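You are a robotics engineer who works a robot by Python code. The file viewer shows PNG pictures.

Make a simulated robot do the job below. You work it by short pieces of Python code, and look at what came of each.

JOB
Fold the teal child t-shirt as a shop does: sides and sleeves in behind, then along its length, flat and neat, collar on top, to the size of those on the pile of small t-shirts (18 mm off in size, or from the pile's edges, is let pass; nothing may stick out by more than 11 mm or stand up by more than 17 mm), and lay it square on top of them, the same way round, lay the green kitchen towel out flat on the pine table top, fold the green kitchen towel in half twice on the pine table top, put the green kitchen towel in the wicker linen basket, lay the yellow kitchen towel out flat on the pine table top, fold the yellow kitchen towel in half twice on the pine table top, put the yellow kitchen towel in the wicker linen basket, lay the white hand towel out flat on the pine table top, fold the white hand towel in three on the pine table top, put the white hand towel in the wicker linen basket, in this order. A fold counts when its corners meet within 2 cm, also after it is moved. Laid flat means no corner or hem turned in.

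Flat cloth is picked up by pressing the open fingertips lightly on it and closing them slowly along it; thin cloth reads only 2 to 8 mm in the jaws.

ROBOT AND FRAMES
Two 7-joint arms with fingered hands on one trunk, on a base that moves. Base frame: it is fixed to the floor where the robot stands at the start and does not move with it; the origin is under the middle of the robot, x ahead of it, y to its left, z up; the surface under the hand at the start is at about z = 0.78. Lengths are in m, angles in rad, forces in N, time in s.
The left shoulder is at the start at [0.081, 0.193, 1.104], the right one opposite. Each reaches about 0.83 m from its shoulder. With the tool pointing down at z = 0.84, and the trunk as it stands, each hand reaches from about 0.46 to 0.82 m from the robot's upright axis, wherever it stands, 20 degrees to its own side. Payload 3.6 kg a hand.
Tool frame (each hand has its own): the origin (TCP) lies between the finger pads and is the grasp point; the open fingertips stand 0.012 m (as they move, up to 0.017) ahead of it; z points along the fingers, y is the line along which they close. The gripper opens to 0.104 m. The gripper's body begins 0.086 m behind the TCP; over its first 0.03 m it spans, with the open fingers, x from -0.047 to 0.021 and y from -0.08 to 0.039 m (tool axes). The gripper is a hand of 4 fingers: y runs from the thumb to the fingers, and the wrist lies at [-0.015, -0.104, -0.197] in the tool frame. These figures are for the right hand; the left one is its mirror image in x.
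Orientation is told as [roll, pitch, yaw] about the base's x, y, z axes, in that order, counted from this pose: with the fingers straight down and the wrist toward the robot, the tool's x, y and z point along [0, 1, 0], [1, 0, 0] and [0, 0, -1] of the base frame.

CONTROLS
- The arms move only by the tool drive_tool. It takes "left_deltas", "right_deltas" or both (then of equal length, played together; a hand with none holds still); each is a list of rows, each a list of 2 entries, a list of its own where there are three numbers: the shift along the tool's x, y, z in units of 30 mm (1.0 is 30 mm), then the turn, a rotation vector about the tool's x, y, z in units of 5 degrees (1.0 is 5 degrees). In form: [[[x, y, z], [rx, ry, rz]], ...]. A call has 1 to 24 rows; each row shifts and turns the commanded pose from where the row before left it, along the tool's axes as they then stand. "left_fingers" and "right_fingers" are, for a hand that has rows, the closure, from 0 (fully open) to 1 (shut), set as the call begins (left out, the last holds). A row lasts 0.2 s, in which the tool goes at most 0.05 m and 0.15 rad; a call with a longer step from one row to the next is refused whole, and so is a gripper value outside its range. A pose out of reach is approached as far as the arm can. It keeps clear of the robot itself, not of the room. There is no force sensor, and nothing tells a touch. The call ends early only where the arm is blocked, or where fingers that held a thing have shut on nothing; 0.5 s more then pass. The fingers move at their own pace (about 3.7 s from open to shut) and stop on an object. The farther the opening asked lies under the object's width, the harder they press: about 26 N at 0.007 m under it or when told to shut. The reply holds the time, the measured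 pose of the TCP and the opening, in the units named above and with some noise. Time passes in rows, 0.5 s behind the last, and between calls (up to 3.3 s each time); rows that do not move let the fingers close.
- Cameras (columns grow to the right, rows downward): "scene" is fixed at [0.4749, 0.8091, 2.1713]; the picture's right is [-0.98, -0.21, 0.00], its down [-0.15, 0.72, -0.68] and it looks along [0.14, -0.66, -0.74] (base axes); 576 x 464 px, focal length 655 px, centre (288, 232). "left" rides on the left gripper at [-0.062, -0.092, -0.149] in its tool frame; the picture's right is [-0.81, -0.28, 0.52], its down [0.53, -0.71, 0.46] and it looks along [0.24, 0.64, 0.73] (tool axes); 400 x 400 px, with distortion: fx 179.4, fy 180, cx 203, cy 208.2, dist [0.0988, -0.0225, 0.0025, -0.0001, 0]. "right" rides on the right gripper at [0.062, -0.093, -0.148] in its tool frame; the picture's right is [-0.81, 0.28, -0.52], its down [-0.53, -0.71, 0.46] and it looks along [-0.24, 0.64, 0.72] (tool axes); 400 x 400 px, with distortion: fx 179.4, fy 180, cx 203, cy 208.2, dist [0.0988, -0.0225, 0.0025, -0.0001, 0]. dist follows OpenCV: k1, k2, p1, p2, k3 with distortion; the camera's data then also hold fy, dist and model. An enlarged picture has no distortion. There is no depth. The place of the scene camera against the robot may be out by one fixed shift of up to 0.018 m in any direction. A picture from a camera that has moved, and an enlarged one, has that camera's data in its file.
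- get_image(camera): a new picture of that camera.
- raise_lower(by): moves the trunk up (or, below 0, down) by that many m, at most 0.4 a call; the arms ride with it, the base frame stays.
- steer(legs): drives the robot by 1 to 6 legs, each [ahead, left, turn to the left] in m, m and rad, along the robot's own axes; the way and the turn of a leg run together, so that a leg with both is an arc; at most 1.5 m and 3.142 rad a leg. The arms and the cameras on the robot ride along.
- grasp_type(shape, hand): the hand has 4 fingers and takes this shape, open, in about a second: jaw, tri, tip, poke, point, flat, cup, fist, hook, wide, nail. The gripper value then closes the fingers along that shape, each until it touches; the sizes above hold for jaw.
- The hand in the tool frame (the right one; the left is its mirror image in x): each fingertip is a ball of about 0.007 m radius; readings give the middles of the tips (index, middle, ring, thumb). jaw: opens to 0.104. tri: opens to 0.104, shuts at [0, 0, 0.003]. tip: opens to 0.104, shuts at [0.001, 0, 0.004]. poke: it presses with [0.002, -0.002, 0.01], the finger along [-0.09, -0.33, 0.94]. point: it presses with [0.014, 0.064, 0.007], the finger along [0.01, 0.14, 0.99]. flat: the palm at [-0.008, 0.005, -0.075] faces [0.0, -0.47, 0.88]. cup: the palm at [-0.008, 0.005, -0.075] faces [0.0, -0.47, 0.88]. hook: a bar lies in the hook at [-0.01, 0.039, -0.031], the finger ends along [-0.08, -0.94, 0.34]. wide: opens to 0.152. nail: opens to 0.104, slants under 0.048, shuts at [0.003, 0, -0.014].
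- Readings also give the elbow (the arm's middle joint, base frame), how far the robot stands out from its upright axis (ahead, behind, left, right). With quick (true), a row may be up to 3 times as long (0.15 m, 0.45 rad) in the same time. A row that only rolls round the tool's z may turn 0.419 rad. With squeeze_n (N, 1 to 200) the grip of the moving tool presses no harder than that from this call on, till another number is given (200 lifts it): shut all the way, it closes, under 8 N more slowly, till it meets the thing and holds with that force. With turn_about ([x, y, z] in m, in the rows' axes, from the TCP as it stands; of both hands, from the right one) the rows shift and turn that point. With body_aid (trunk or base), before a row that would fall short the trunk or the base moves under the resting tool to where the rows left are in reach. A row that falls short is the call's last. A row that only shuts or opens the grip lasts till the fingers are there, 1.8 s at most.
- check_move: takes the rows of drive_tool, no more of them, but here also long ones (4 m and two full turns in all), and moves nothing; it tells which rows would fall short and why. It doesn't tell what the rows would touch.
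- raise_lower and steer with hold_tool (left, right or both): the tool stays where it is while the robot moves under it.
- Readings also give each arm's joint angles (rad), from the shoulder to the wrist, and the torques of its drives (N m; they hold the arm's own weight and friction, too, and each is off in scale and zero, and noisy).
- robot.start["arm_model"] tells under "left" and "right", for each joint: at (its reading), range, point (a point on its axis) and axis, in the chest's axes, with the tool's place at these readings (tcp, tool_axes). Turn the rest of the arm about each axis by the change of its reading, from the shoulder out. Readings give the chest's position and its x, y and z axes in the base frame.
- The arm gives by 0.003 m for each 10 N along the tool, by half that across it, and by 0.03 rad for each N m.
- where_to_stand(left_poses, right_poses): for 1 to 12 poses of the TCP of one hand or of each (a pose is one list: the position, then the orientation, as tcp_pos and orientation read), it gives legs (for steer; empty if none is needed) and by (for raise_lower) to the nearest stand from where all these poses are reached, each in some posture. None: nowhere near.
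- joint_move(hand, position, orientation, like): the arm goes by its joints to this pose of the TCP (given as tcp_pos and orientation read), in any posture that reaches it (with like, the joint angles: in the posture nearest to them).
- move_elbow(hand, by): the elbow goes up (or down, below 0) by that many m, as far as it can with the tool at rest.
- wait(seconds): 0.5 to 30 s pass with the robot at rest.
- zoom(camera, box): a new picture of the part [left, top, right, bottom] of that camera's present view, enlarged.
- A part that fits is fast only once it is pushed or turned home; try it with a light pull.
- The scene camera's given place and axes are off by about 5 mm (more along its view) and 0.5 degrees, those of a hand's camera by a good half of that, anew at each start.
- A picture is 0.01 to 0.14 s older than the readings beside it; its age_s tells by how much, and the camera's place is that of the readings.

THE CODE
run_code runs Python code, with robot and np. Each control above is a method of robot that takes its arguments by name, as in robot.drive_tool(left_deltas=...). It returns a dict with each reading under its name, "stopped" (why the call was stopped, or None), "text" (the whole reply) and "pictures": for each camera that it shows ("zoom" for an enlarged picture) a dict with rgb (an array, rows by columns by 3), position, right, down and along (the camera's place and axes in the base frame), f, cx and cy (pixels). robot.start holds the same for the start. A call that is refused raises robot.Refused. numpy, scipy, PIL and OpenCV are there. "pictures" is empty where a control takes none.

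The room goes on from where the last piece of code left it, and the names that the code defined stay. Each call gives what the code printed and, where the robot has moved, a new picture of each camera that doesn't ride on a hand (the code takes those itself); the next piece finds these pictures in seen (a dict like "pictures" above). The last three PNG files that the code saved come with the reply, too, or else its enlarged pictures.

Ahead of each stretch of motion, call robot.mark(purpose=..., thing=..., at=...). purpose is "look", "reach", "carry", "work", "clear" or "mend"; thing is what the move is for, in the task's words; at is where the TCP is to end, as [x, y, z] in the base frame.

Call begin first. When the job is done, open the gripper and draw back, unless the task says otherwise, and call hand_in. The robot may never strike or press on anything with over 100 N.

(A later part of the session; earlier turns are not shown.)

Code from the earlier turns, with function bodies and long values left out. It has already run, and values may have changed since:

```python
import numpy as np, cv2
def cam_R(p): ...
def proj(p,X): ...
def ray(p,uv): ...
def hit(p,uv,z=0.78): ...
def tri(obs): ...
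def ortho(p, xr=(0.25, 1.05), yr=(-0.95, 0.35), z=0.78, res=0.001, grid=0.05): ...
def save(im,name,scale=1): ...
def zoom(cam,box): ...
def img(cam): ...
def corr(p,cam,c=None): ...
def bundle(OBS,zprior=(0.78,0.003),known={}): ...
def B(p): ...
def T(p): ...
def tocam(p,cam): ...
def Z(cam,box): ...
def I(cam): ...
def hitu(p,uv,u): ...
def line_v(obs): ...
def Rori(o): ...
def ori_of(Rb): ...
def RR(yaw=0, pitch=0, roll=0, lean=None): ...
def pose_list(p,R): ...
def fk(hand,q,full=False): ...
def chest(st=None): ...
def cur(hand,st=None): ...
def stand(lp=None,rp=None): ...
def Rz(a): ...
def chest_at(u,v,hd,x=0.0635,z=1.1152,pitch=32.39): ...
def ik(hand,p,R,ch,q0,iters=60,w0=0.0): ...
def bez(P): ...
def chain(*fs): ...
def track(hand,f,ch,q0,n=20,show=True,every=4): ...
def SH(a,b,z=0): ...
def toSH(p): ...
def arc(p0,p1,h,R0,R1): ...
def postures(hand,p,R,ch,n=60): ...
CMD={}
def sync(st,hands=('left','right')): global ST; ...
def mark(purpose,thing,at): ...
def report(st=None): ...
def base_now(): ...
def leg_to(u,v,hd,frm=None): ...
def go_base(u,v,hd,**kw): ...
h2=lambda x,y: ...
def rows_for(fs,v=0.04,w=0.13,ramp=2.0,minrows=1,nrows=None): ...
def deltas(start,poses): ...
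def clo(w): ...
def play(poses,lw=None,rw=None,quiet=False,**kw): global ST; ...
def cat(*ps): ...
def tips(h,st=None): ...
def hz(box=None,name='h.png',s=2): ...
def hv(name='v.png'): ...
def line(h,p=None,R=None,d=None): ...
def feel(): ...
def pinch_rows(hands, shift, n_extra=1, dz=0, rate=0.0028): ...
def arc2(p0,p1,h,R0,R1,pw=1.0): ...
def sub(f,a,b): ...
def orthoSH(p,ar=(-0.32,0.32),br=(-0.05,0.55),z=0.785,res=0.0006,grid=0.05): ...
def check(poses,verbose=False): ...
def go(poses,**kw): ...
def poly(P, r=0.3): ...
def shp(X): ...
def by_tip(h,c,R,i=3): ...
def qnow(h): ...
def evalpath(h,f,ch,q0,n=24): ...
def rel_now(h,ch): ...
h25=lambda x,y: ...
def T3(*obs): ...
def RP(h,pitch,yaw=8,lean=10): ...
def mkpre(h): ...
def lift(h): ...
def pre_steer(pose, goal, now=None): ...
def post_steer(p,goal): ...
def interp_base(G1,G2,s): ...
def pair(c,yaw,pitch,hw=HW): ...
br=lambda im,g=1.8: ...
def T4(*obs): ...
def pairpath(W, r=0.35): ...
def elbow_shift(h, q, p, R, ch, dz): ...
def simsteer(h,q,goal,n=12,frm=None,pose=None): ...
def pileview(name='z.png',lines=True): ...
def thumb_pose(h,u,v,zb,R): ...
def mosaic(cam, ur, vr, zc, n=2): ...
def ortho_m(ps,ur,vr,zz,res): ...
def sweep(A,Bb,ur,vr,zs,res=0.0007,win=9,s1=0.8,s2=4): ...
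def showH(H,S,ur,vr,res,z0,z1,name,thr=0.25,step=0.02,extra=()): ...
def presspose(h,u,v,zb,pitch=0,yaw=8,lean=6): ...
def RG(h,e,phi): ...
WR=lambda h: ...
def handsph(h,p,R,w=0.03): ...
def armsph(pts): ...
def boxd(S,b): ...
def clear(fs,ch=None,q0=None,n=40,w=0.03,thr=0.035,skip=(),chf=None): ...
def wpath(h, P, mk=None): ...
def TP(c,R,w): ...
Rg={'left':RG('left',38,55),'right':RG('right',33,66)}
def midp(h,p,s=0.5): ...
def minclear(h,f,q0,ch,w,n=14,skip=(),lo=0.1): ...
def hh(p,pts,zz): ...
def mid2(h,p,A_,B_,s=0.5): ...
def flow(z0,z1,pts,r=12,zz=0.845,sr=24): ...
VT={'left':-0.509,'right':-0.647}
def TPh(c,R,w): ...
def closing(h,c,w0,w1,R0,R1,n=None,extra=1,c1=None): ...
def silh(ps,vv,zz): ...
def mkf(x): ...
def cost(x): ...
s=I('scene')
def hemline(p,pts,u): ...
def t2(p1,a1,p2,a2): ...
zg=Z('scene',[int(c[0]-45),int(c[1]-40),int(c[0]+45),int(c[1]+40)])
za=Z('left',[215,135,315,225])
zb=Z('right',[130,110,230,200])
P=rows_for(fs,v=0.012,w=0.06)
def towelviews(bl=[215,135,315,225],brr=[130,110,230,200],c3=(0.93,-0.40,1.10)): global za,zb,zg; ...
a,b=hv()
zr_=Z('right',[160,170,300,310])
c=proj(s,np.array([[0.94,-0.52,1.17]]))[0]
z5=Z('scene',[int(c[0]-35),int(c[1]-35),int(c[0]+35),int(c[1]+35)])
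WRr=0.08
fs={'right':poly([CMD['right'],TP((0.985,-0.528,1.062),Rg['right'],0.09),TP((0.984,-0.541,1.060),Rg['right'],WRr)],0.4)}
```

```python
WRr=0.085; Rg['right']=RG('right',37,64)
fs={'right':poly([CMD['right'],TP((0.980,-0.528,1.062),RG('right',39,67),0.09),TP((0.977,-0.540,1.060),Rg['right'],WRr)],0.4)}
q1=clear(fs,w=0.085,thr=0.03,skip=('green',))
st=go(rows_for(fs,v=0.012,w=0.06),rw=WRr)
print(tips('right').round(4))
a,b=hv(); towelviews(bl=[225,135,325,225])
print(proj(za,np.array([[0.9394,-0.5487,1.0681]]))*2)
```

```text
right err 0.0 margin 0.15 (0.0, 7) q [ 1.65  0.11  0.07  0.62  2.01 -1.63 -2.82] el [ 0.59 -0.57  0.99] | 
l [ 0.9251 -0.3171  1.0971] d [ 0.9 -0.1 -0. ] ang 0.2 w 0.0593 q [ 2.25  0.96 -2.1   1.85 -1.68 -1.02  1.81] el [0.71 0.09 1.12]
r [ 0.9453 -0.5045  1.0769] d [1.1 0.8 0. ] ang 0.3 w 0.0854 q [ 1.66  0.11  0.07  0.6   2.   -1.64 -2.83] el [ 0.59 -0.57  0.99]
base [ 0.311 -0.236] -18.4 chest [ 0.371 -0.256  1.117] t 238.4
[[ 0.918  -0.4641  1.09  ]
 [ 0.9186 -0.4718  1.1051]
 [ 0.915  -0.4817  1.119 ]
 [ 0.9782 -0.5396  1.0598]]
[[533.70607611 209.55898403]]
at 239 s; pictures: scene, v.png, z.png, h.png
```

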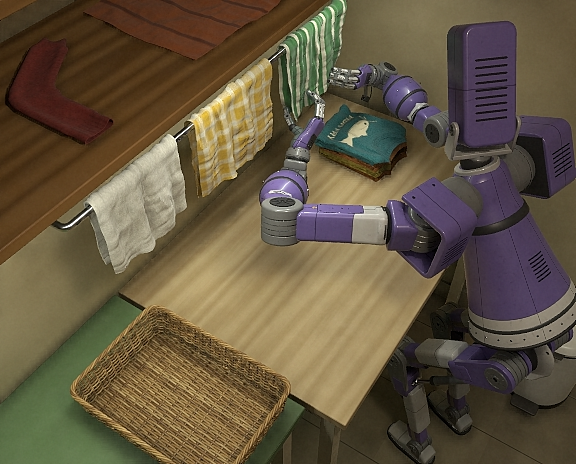

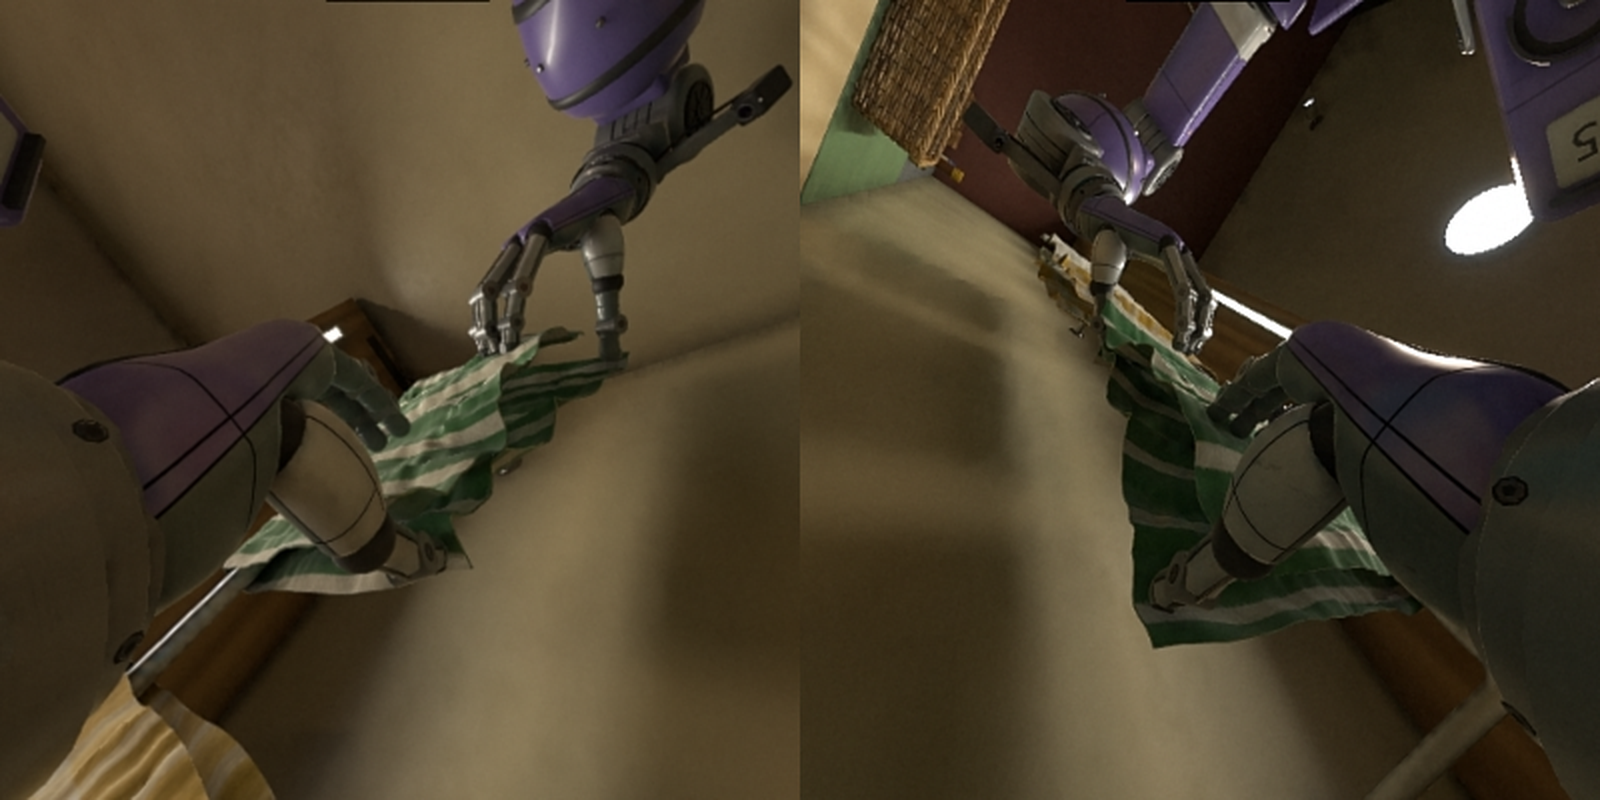

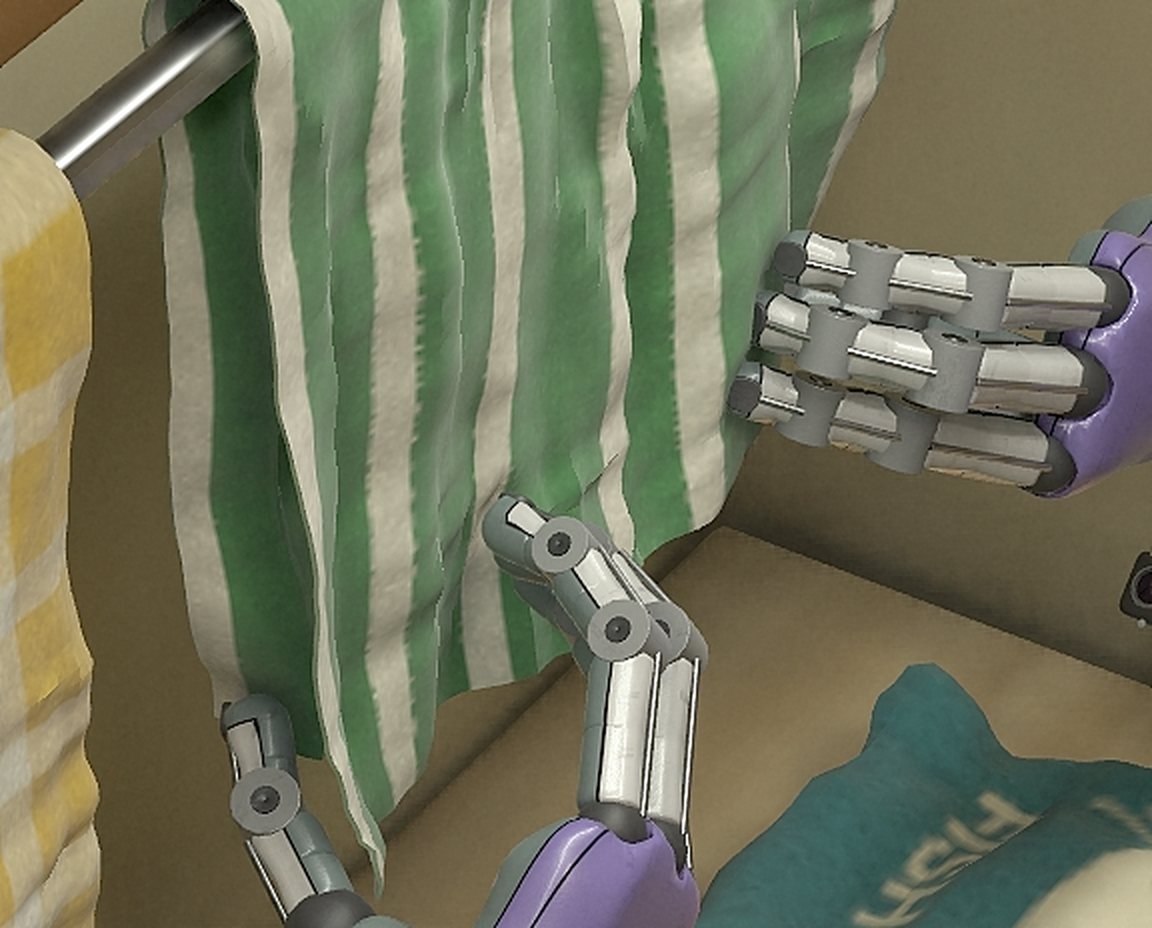

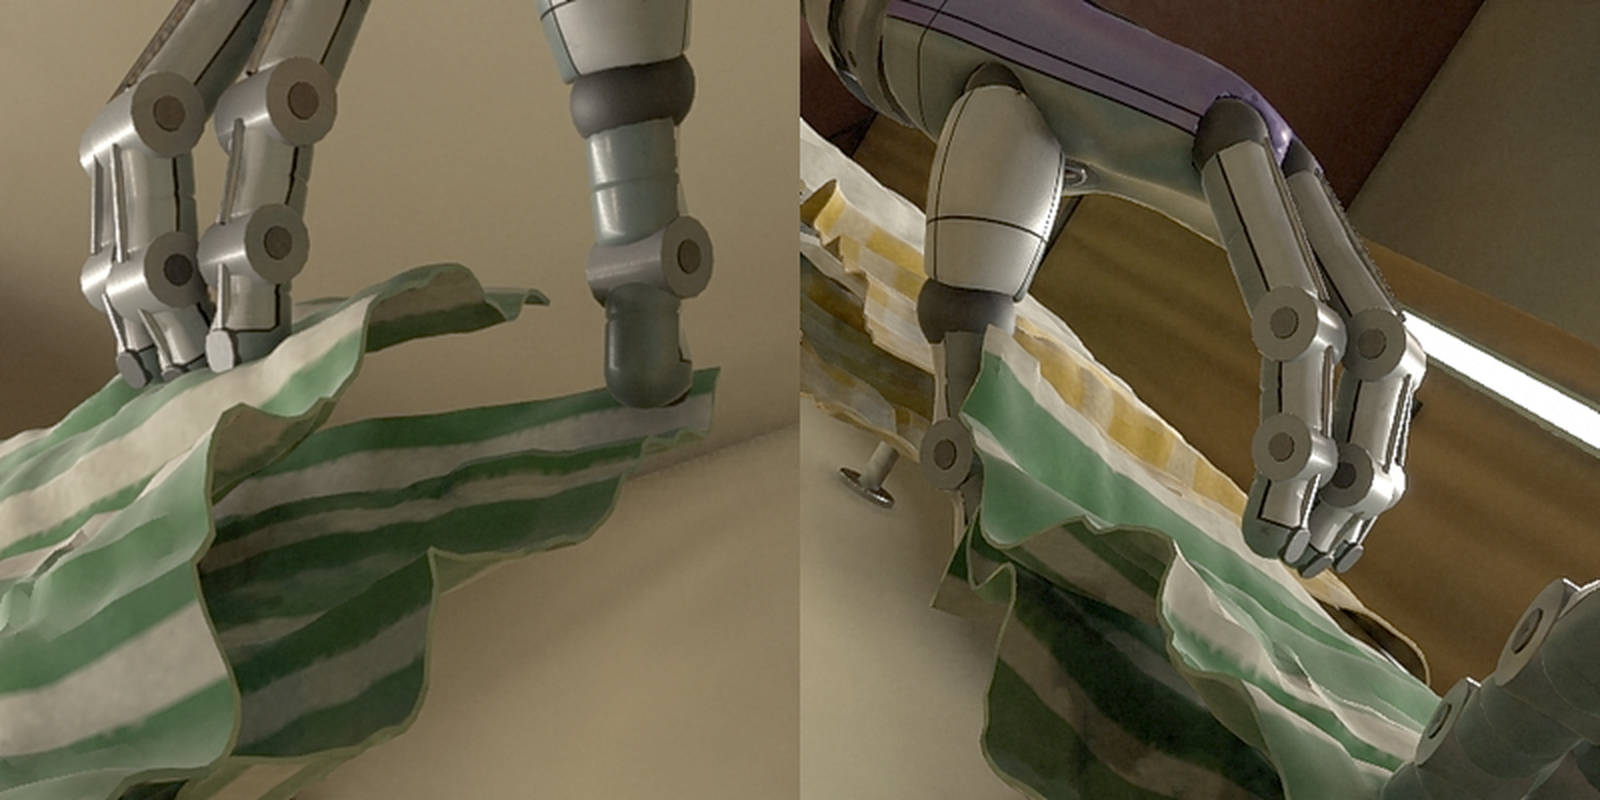

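```python
for nm,pt in (('corner',(548,302)),('w1',(520,317)),('w2',(486,300)),('g',(440,332)),('bulge',(368,355))):
    print(nm,[hit(za,[(pt[0]/2,pt[1]/2)],zz)[0].round(4).tolist() for zz in (1.066,1.070)])
zr_=Z('right',[160,190,310,340]); save(br(zr_['rgb'],2),'h.png',2)
z5=Z('scene',[int(c[0]-30),int(c[1]-10),int(c[0]+30),int(c[1]+40)]); save(br(z5['rgb'],1.3),'z.png',2)
```

```text
corner [[0.9524, -0.5252, 1.066], [0.9554, -0.5357, 1.07]]
w1 [[0.9486, -0.5099, 1.066], [0.9514, -0.5199, 1.07]]
w2 [[0.9402, -0.5005, 1.066], [0.9427, -0.5102, 1.07]]
g [[0.9358, -0.4772, 1.066], [0.9382, -0.4861, 1.07]]
bulge [[0.927, -0.4502, 1.066], [0.9291, -0.4582, 1.07]]
at 239 s; pictures: h.png, z.png
```

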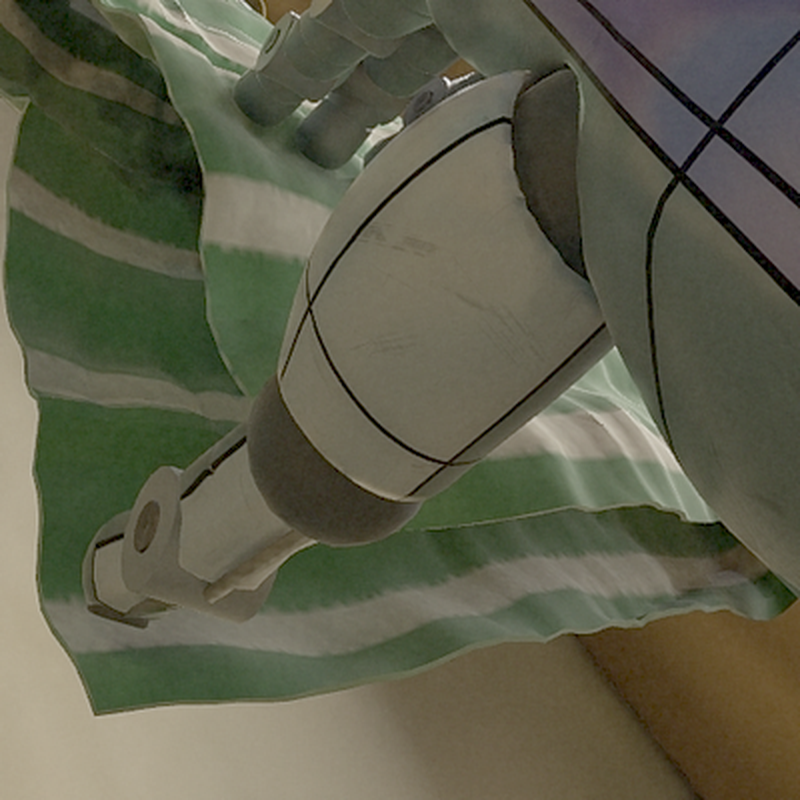

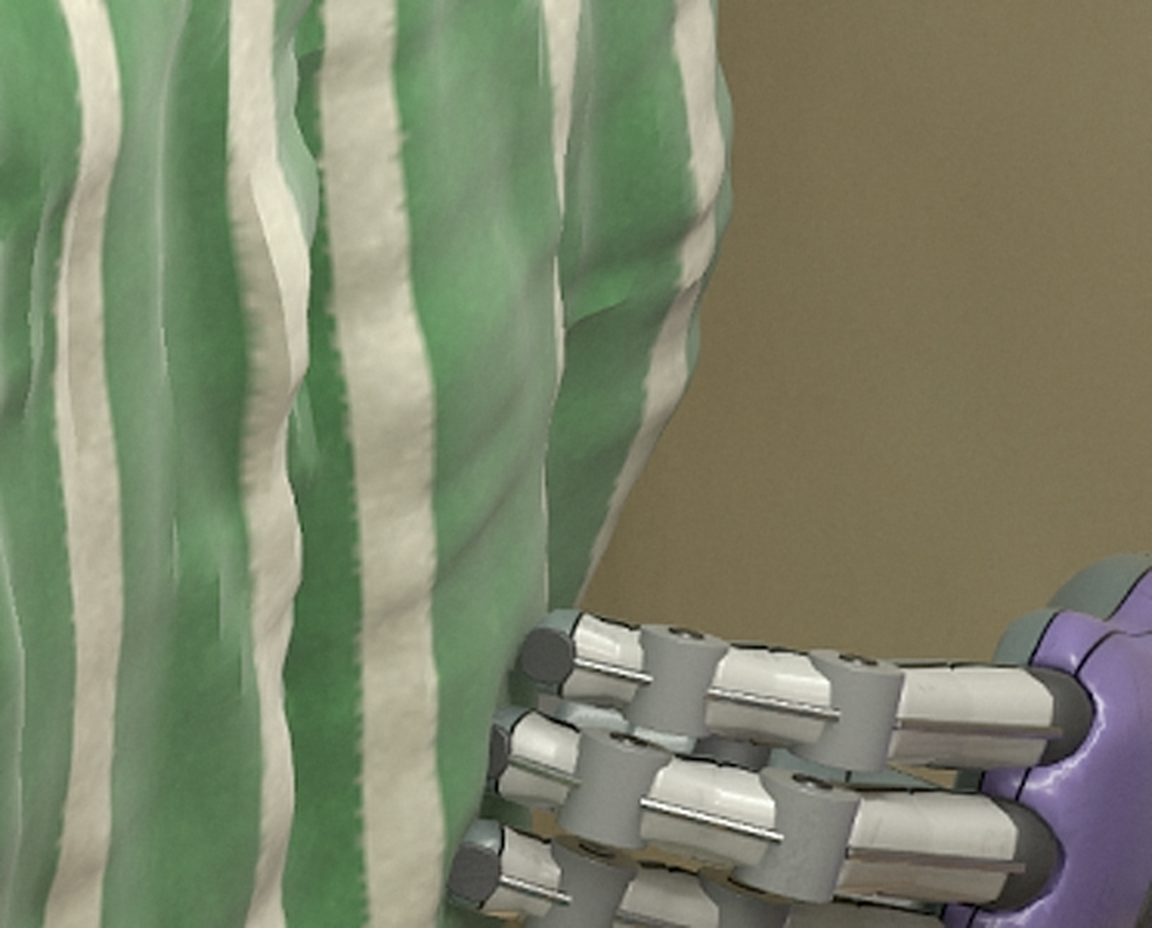

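```python
mark('reach','green kitchen towel',(0.91,-0.41,1.10))
fs={'right':poly([CMD['right'],TP((0.977,-0.540,1.094),Rg['right'],WRr),TP((0.971,-0.527,1.095),Rg['right'],WRr)],0.3)}
st=go(rows_for(fs,v=0.012,w=0.06),quiet=True)
Rg['right']=RG('right',41,62)
P={'right':closing('right',(0.971,-0.527,1.095),0.085,0.036,CMD['right'][1],Rg['right'],n=9,extra=0,c1=(0.925,-0.522,1.098)),
   'left':closing('left',(0.950,-0.294,1.081),0.06,0.03,Rg['left'],RG('left',43,55),n=9,extra=0,c1=(0.918,-0.294,1.083))}
st=go(P,lw=0.03,rw=0.036)
for h in VT: print(tips(h).round(4))
a,b=hv(); towelviews(bl=[205,135,305,225])
```

```text
STOPPED: stopped in row 9 (right hand): the held thing left the tool; the commanded pose is now the measured one
l [ 0.9007 -0.3063  1.0914] d [ 0.4 -0.3  0. ] ang 0.1 w 0.0304 q [ 2.25  1.01 -2.12  1.87 -1.82 -1.07  1.87] el [0.7  0.1  1.11]
r [ 0.9066 -0.506   1.1061] d [ 0.8  0.6 -0.1] ang 0.3 w 0.032 q [ 1.55  0.12  0.09  0.9   2.09 -1.62 -2.64] el [ 0.57 -0.57  0.96]
base [ 0.311 -0.236] -18.4 chest [ 0.371 -0.256  1.117] t 242.9
[[ 0.8888 -0.3252  1.0976]
 [ 0.8882 -0.3154  1.1114]
 [ 0.8858 -0.3032  1.1231]
 [ 0.9184 -0.2942  1.083 ]]
[[ 0.894  -0.4845  1.1107]
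 [ 0.8941 -0.4927  1.1262]
 [ 0.891  -0.5034  1.1401]
 [ 0.9245 -0.5207  1.0977]]
at 247 s; pictures: scene, v.png, z.png, h.png
```

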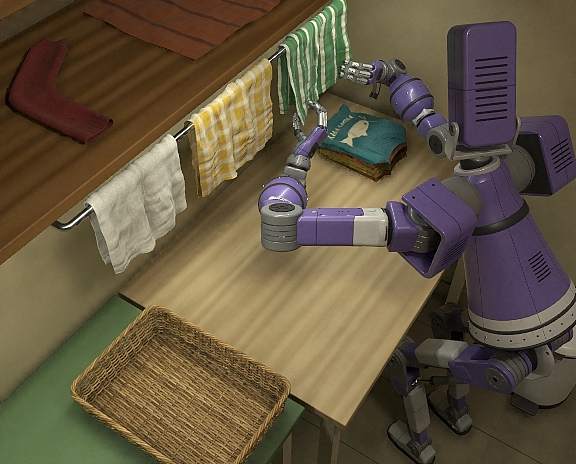

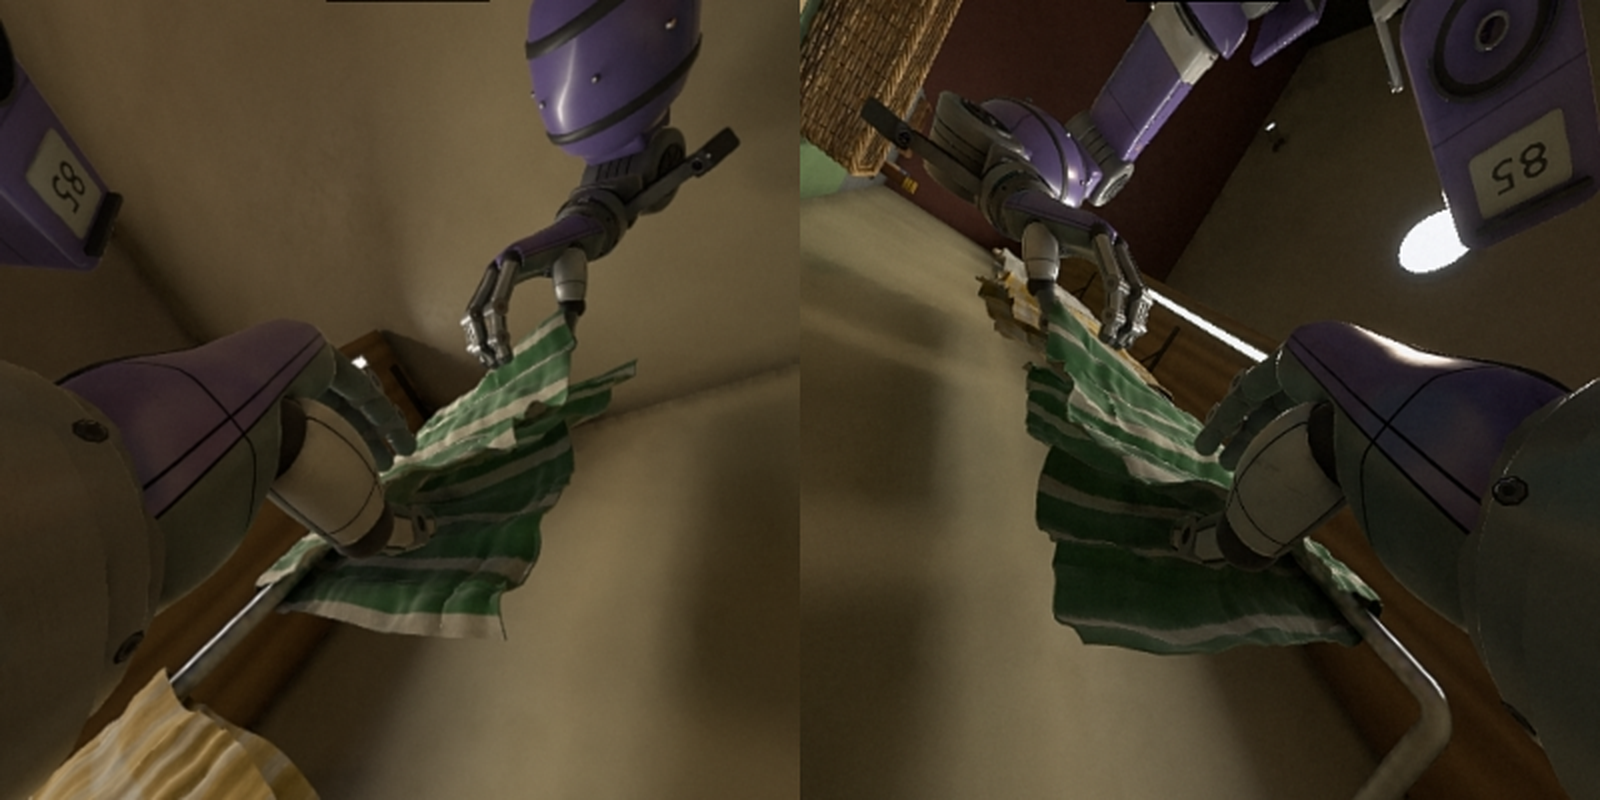

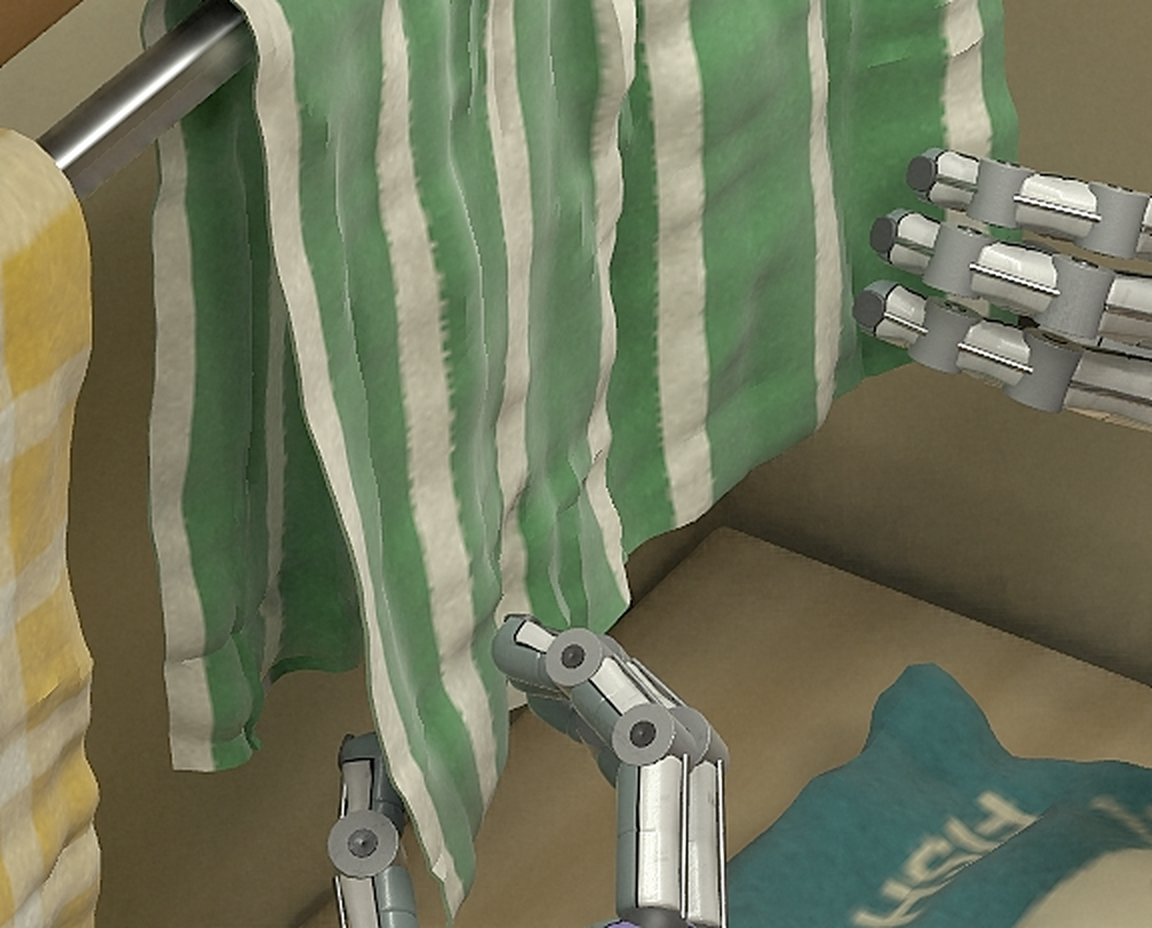

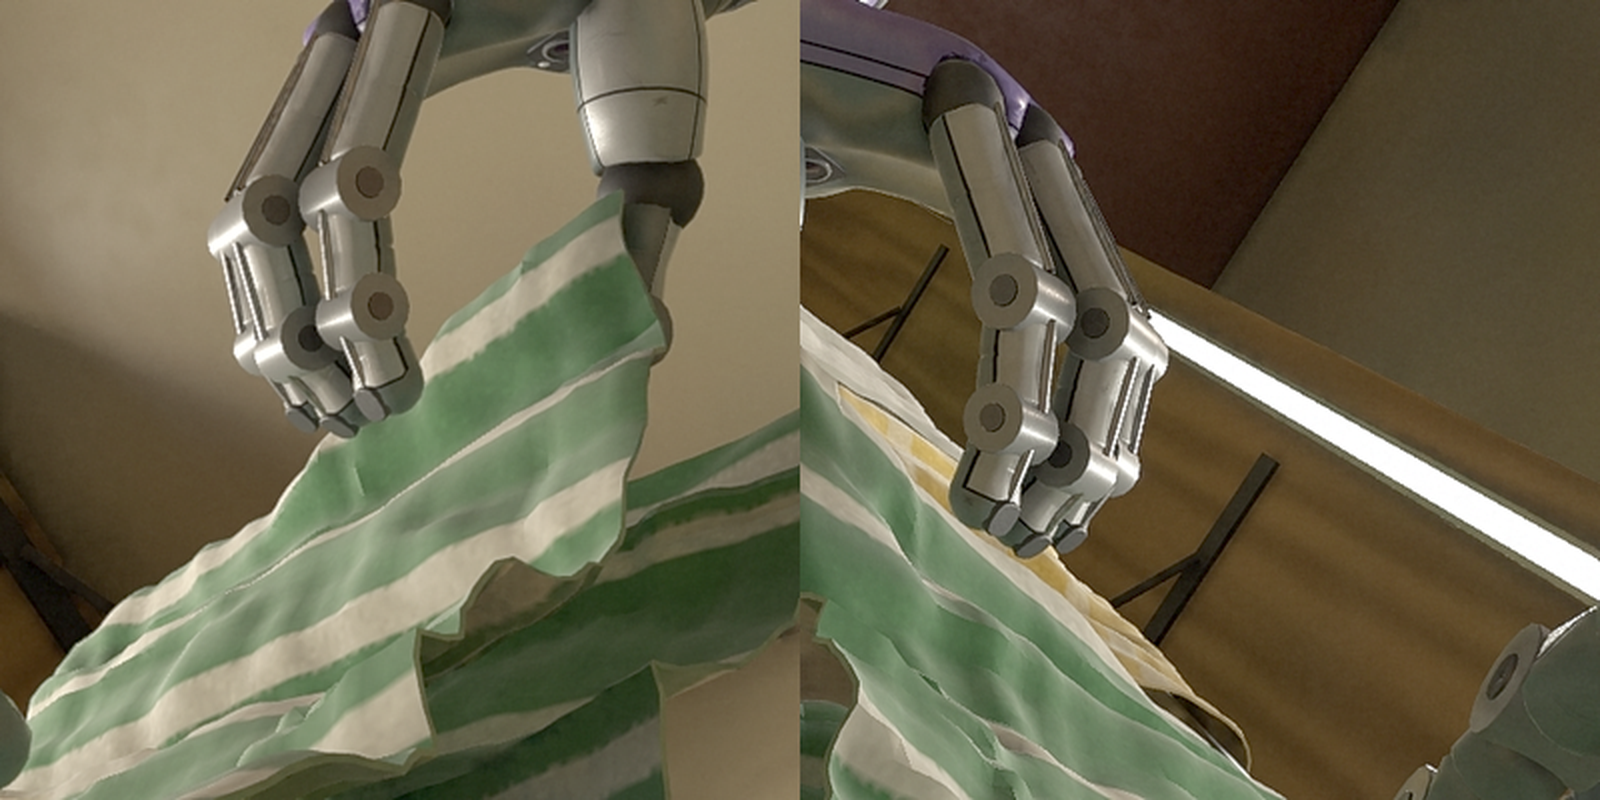

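```python
th={h:tips(h)[3] for h in VT}
P={h:closing(h,th[h],0.031,0.0,CMD[h][1],CMD[h][1],n=6,extra=1,c1=th[h]+[-0.004,0,0.002]) for h in VT}
st=go(P,lw=0.0,rw=0.0); feel()
a,b=hv(); towelviews(bl=[215,130,315,220],brr=[85,110,185,200])
```

```text
l [ 0.9066 -0.2973  1.0874] d [-0.3 -0.1  0.2] ang 0.1 w 0.0 q [ 2.24  1.02 -2.13  1.85 -1.85 -1.09  1.91] el [0.7  0.11 1.11]
r [ 0.9126 -0.5169  1.1013] d [-0.5  0.3 -0.2] ang 0.0 w 0.0 q [ 1.6   0.14  0.09  0.79  2.09 -1.66 -2.7 ] el [ 0.58 -0.57  0.97]
base [ 0.311 -0.236] -18.4 chest [ 0.371 -0.256  1.117] t 248.5
l tips [[-6.5, 5.1, 4.3], [11.4, 3.0, 5.9], [27.4, -0.2, -0.3], [0.1, -7.1, 4.8]] tq [12.75, -1.18, 6.43, 0.4, 0.43, -0.81, 0.09] tipz [1.0789 1.0933 1.1026 1.0794]
r tips [[6.8, 6.2, 5.0], [-11.8, 3.0, 5.3], [-27.9, -0.3, 0.9], [0.1, -10.2, 5.9]] tq [15.02, 0.96, 0.83, 7.03, 0.86, 0.3, 0.11] tipz [1.092  1.1074 1.1191 1.0924]
at 250 s; pictures: scene, v.png, z.png, h.png
```

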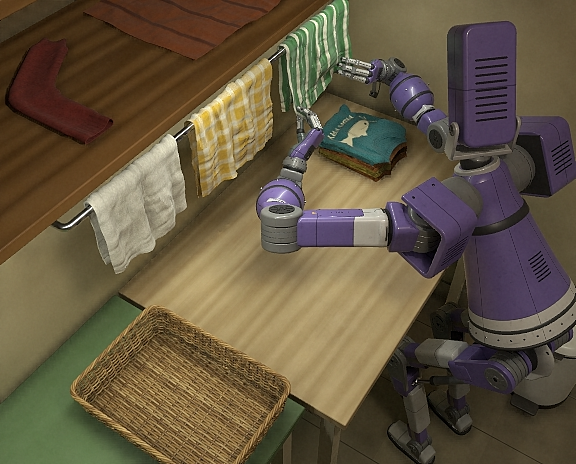

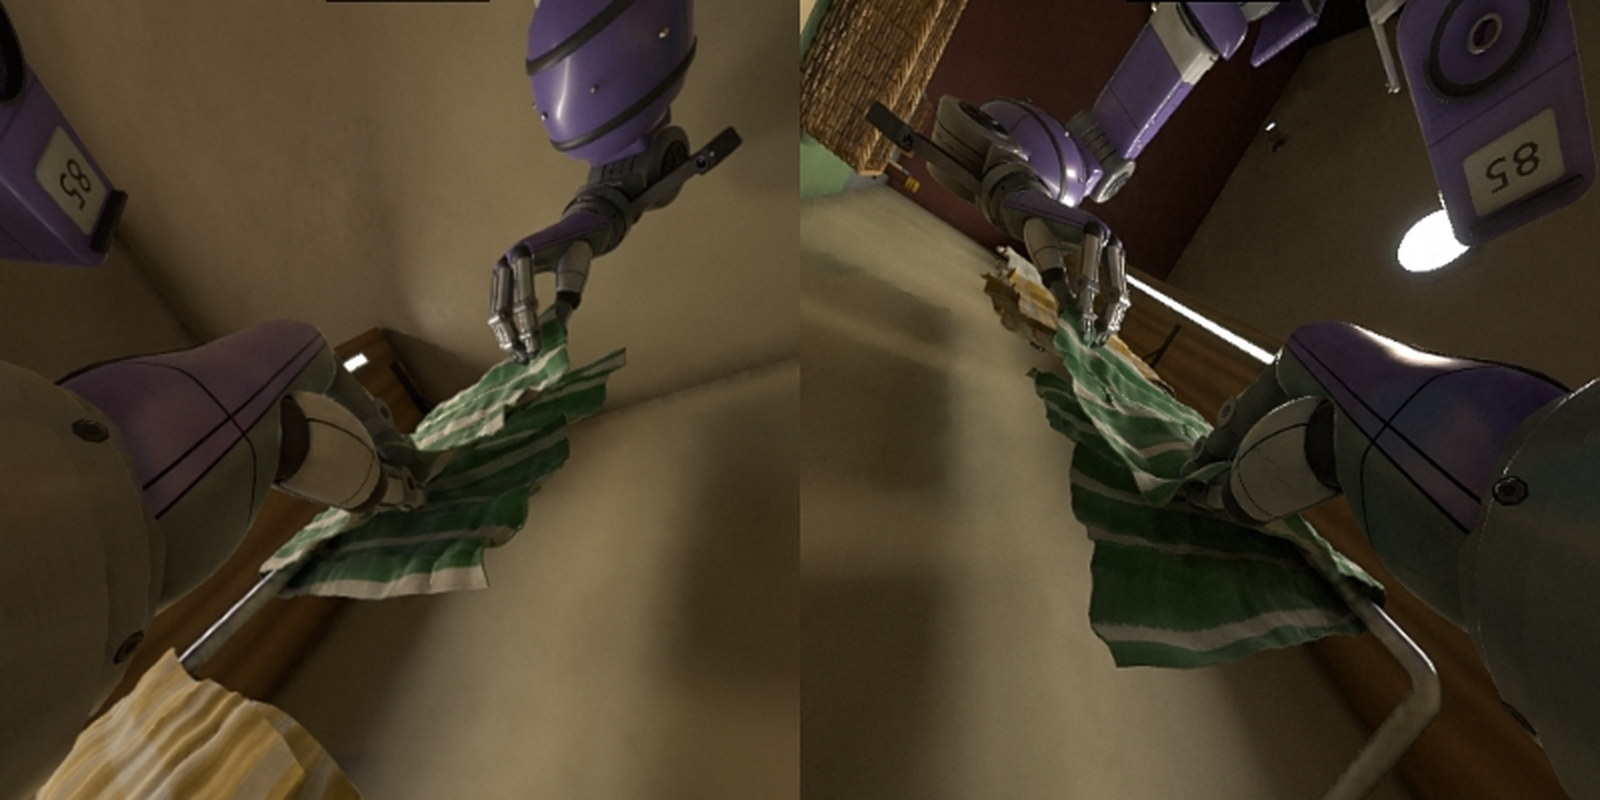

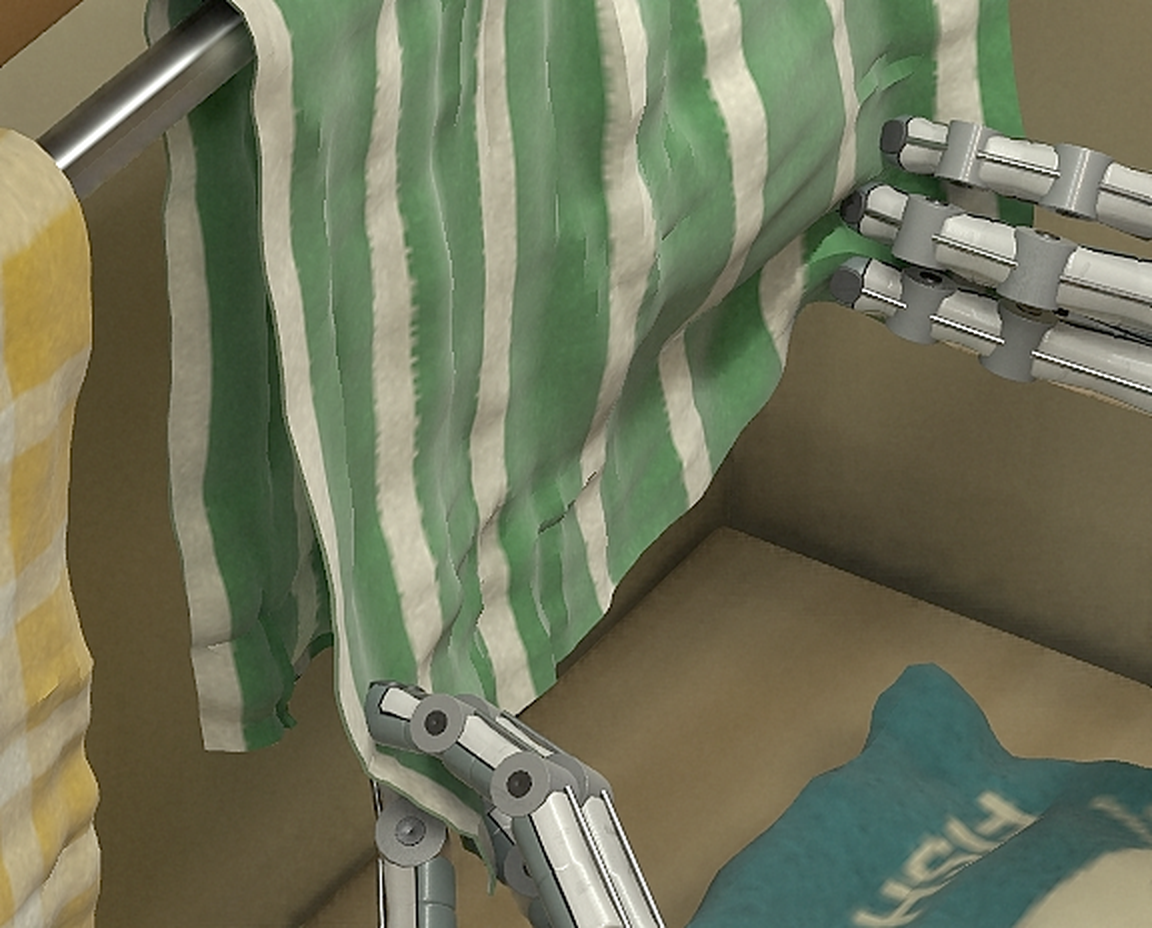

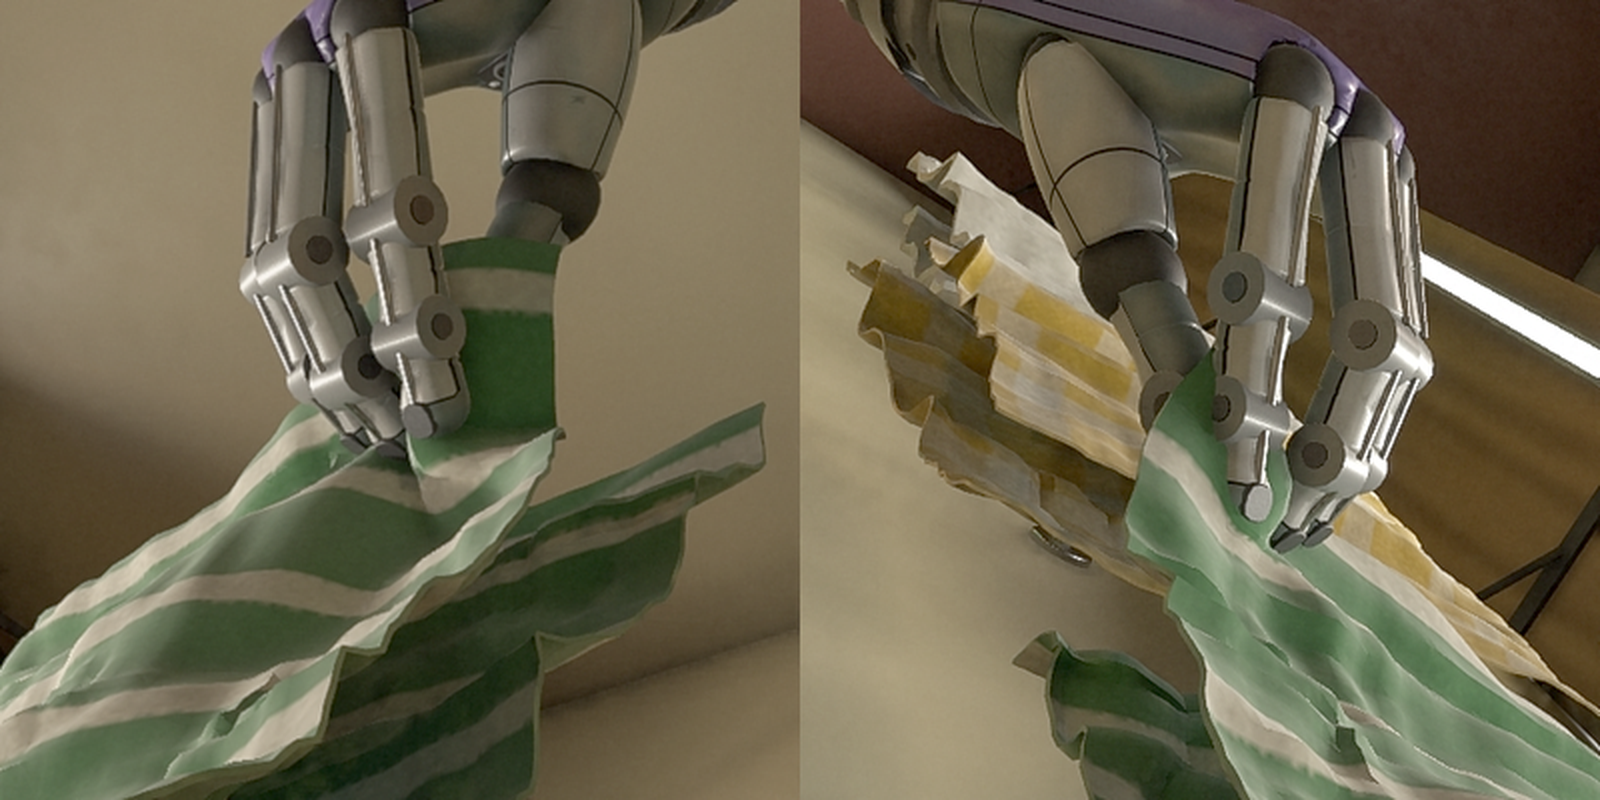

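```python
HI={h:(np.array([0.79,-0.407+s_*0.113,1.31]),RP(h,50,10,35)) for h,s_ in(('left',1),('right',-1))}
fs={h:bez([CMD[h],mid2(h,(0.80,(CMD[h][0][1]+HI[h][0][1])/2,1.14),CMD[h],HI[h],0.5),HI[h]]) for h in HI}
q1=clear(fs,w=0.0,thr=0.04,skip=('green',))
P=rows_for(fs,v=0.03,w=0.12); print(len(P['left']),check(P))
for h in HI: print(HI[h][0]+HI[h][1]@WR(h), HI[h][1].round(2).T)
```

```text
left err 0.027 margin 0.02 (0.45, 4) q [ 2.95  1.01 -1.47  2.28  1.02 -1.17  1.52] el [0.65 0.12 1.25] | yellow 0.033@0.00#9
right err 0.0 margin 0.31 (0.0, 7) q [ 1.93  0.67 -0.29  1.71  1.53 -1.18  0.25] el [ 0.51 -0.7   1.08] | wallR 0.033@0.95#16
  arms apart 0.187@0.00 #0 #0
left hand would fall short: row 9, 10, 11, 12, 13, 14, 15, 16, 17 (row 9: joint 4 at its end (1 is at the shoulder); short by 0.018 m and 0.122 rad; another posture of the arm reaches the last pose; with body_aid the robot looks for a place from which the rows are in reach)
17 False
[ 0.62112143 -0.15256206  1.34640521] [[ 0.53  0.81 -0.26]
 [ 0.63 -0.17  0.75]
 [ 0.56 -0.56 -0.6 ]]
[ 0.62112143 -0.66143794  1.34640521] [[-0.53  0.81  0.26]
 [ 0.63  0.17  0.75]
 [ 0.56  0.56 -0.6 ]]
at 250 s; pictures: scene
```

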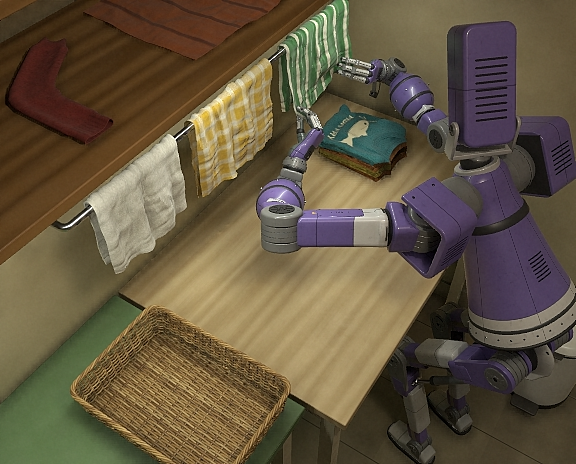

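```python
b1=(0.165,-0.20,-18.4); dlt=np.array([b1[0]-base_now()[0],b1[1]-base_now()[1],0])
C1={h:(CMD[h][0]+dlt,CMD[h][1]) for h in CMD}; print({h:C1[h][0].round(3) for h in C1})
for uh,pt in ((0.70,45),(0.68,30),(0.72,45)):
    HI={h:(np.array([uh,-0.372+s_*0.113,1.31]),RP(h,pt,10,35)) for h,s_ in(('left',1),('right',-1))}
    fs={h:bez([C1[h],mid2(h,(0.80,(C1[h][0][1]+HI[h][0][1])/2,1.22),C1[h],HI[h],0.5),HI[h]]) for h in HI}
    q1=clear(fs,ch=chest_at(*b1),w=0.0,thr=0.04,skip=('green',))
```

```text
{'left': array([ 0.761, -0.261,  1.087]), 'right': array([ 0.767, -0.481,  1.102])}
left err 0.0 margin 0.02 (0.75, 1) q [ 2.95  0.99 -1.57  2.08  1.09 -1.04  1.42] el [0.51 0.15 1.25] | 
right err 0.0 margin 0.31 (0.0, 7) q [ 2.05  0.54 -0.37  1.45  1.48 -1.23  0.16] el [ 0.39 -0.64  1.11] | 
  arms apart 0.187@0.00 #0 #0
left err 0.0 margin 0.02 (0.65, 1) q [ 2.95  0.93 -1.48  1.96  1.39 -1.19  1.36] el [0.51 0.13 1.26] | 
right err 0.0 margin 0.31 (0.0, 7) q [ 2.2   0.52 -0.43  1.32  1.51 -1.47  0.3 ] el [ 0.4  -0.63  1.15] | 
  arms apart 0.187@0.00 #0 #0
left err 0.0 margin 0.02 (0.75, 1) q [ 2.95  0.98 -1.62  2.03  1.08 -0.98  1.39] el [0.51 0.14 1.25] | 
right err 0.0 margin 0.31 (0.0, 7) q [ 2.07  0.5  -0.39  1.36  1.47 -1.22  0.11] el [ 0.4  -0.63  1.11] | 
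  arms apart 0.187@0.00 #0 #0
at 250 s; pictures: none, as the robot has not moved
```

```python
mark('carry','green kitchen towel',(0.70,-0.372,1.31))
st=go_base(*b1); print(st.get('stopped'))
vc=(CMD['left'][0][1]+CMD['right'][0][1])/2
HI={h:(np.array([0.70,vc+s_*0.114,1.31]),RP(h,45,10,35)) for h,s_ in(('left',1),('right',-1))}
fs={h:bez([CMD[h],mid2(h,(0.79,(CMD[h][0][1]+HI[h][0][1])/2,1.22),CMD[h],HI[h],0.5),HI[h]]) for h in HI}
st=go(rows_for(fs,v=0.03,w=0.12))
a,b=hv()
```

```text
l [ 0.7618 -0.2616  1.0879] d [0. 0. 0.] ang 0.0 w 0.0 q [ 2.24  1.02 -2.13  1.85 -1.85 -1.09  1.91] el [0.56 0.14 1.11]
r [ 0.7688 -0.4813  1.1024] d [0. 0. 0.] ang 0.0 w 0.0 q [ 1.6   0.14  0.09  0.78  2.09 -1.66 -2.7 ] el [ 0.44 -0.54  0.97]
base [ 0.166 -0.203] -18.0 chest [ 0.226 -0.221  1.117] t 251.7
None
l [ 0.7011 -0.258   1.3092] d [ 1.1 -0.5 -0.8] ang 0.2 w 0.0 q [ 2.66  0.97 -1.24  2.09  1.03 -1.18  1.33] el [0.54 0.13 1.22]
r [ 0.7003 -0.4855  1.3095] d [ 0.3 -0.1 -0.5] ang 0.2 w 0.0 q [ 2.06  0.6  -0.45  1.46  1.54 -1.17  0.17] el [ 0.38 -0.65  1.11]
base [ 0.165 -0.202] -18.0 chest [ 0.226 -0.221  1.117] t 256.8
at 257 s; pictures: scene, v.png
```

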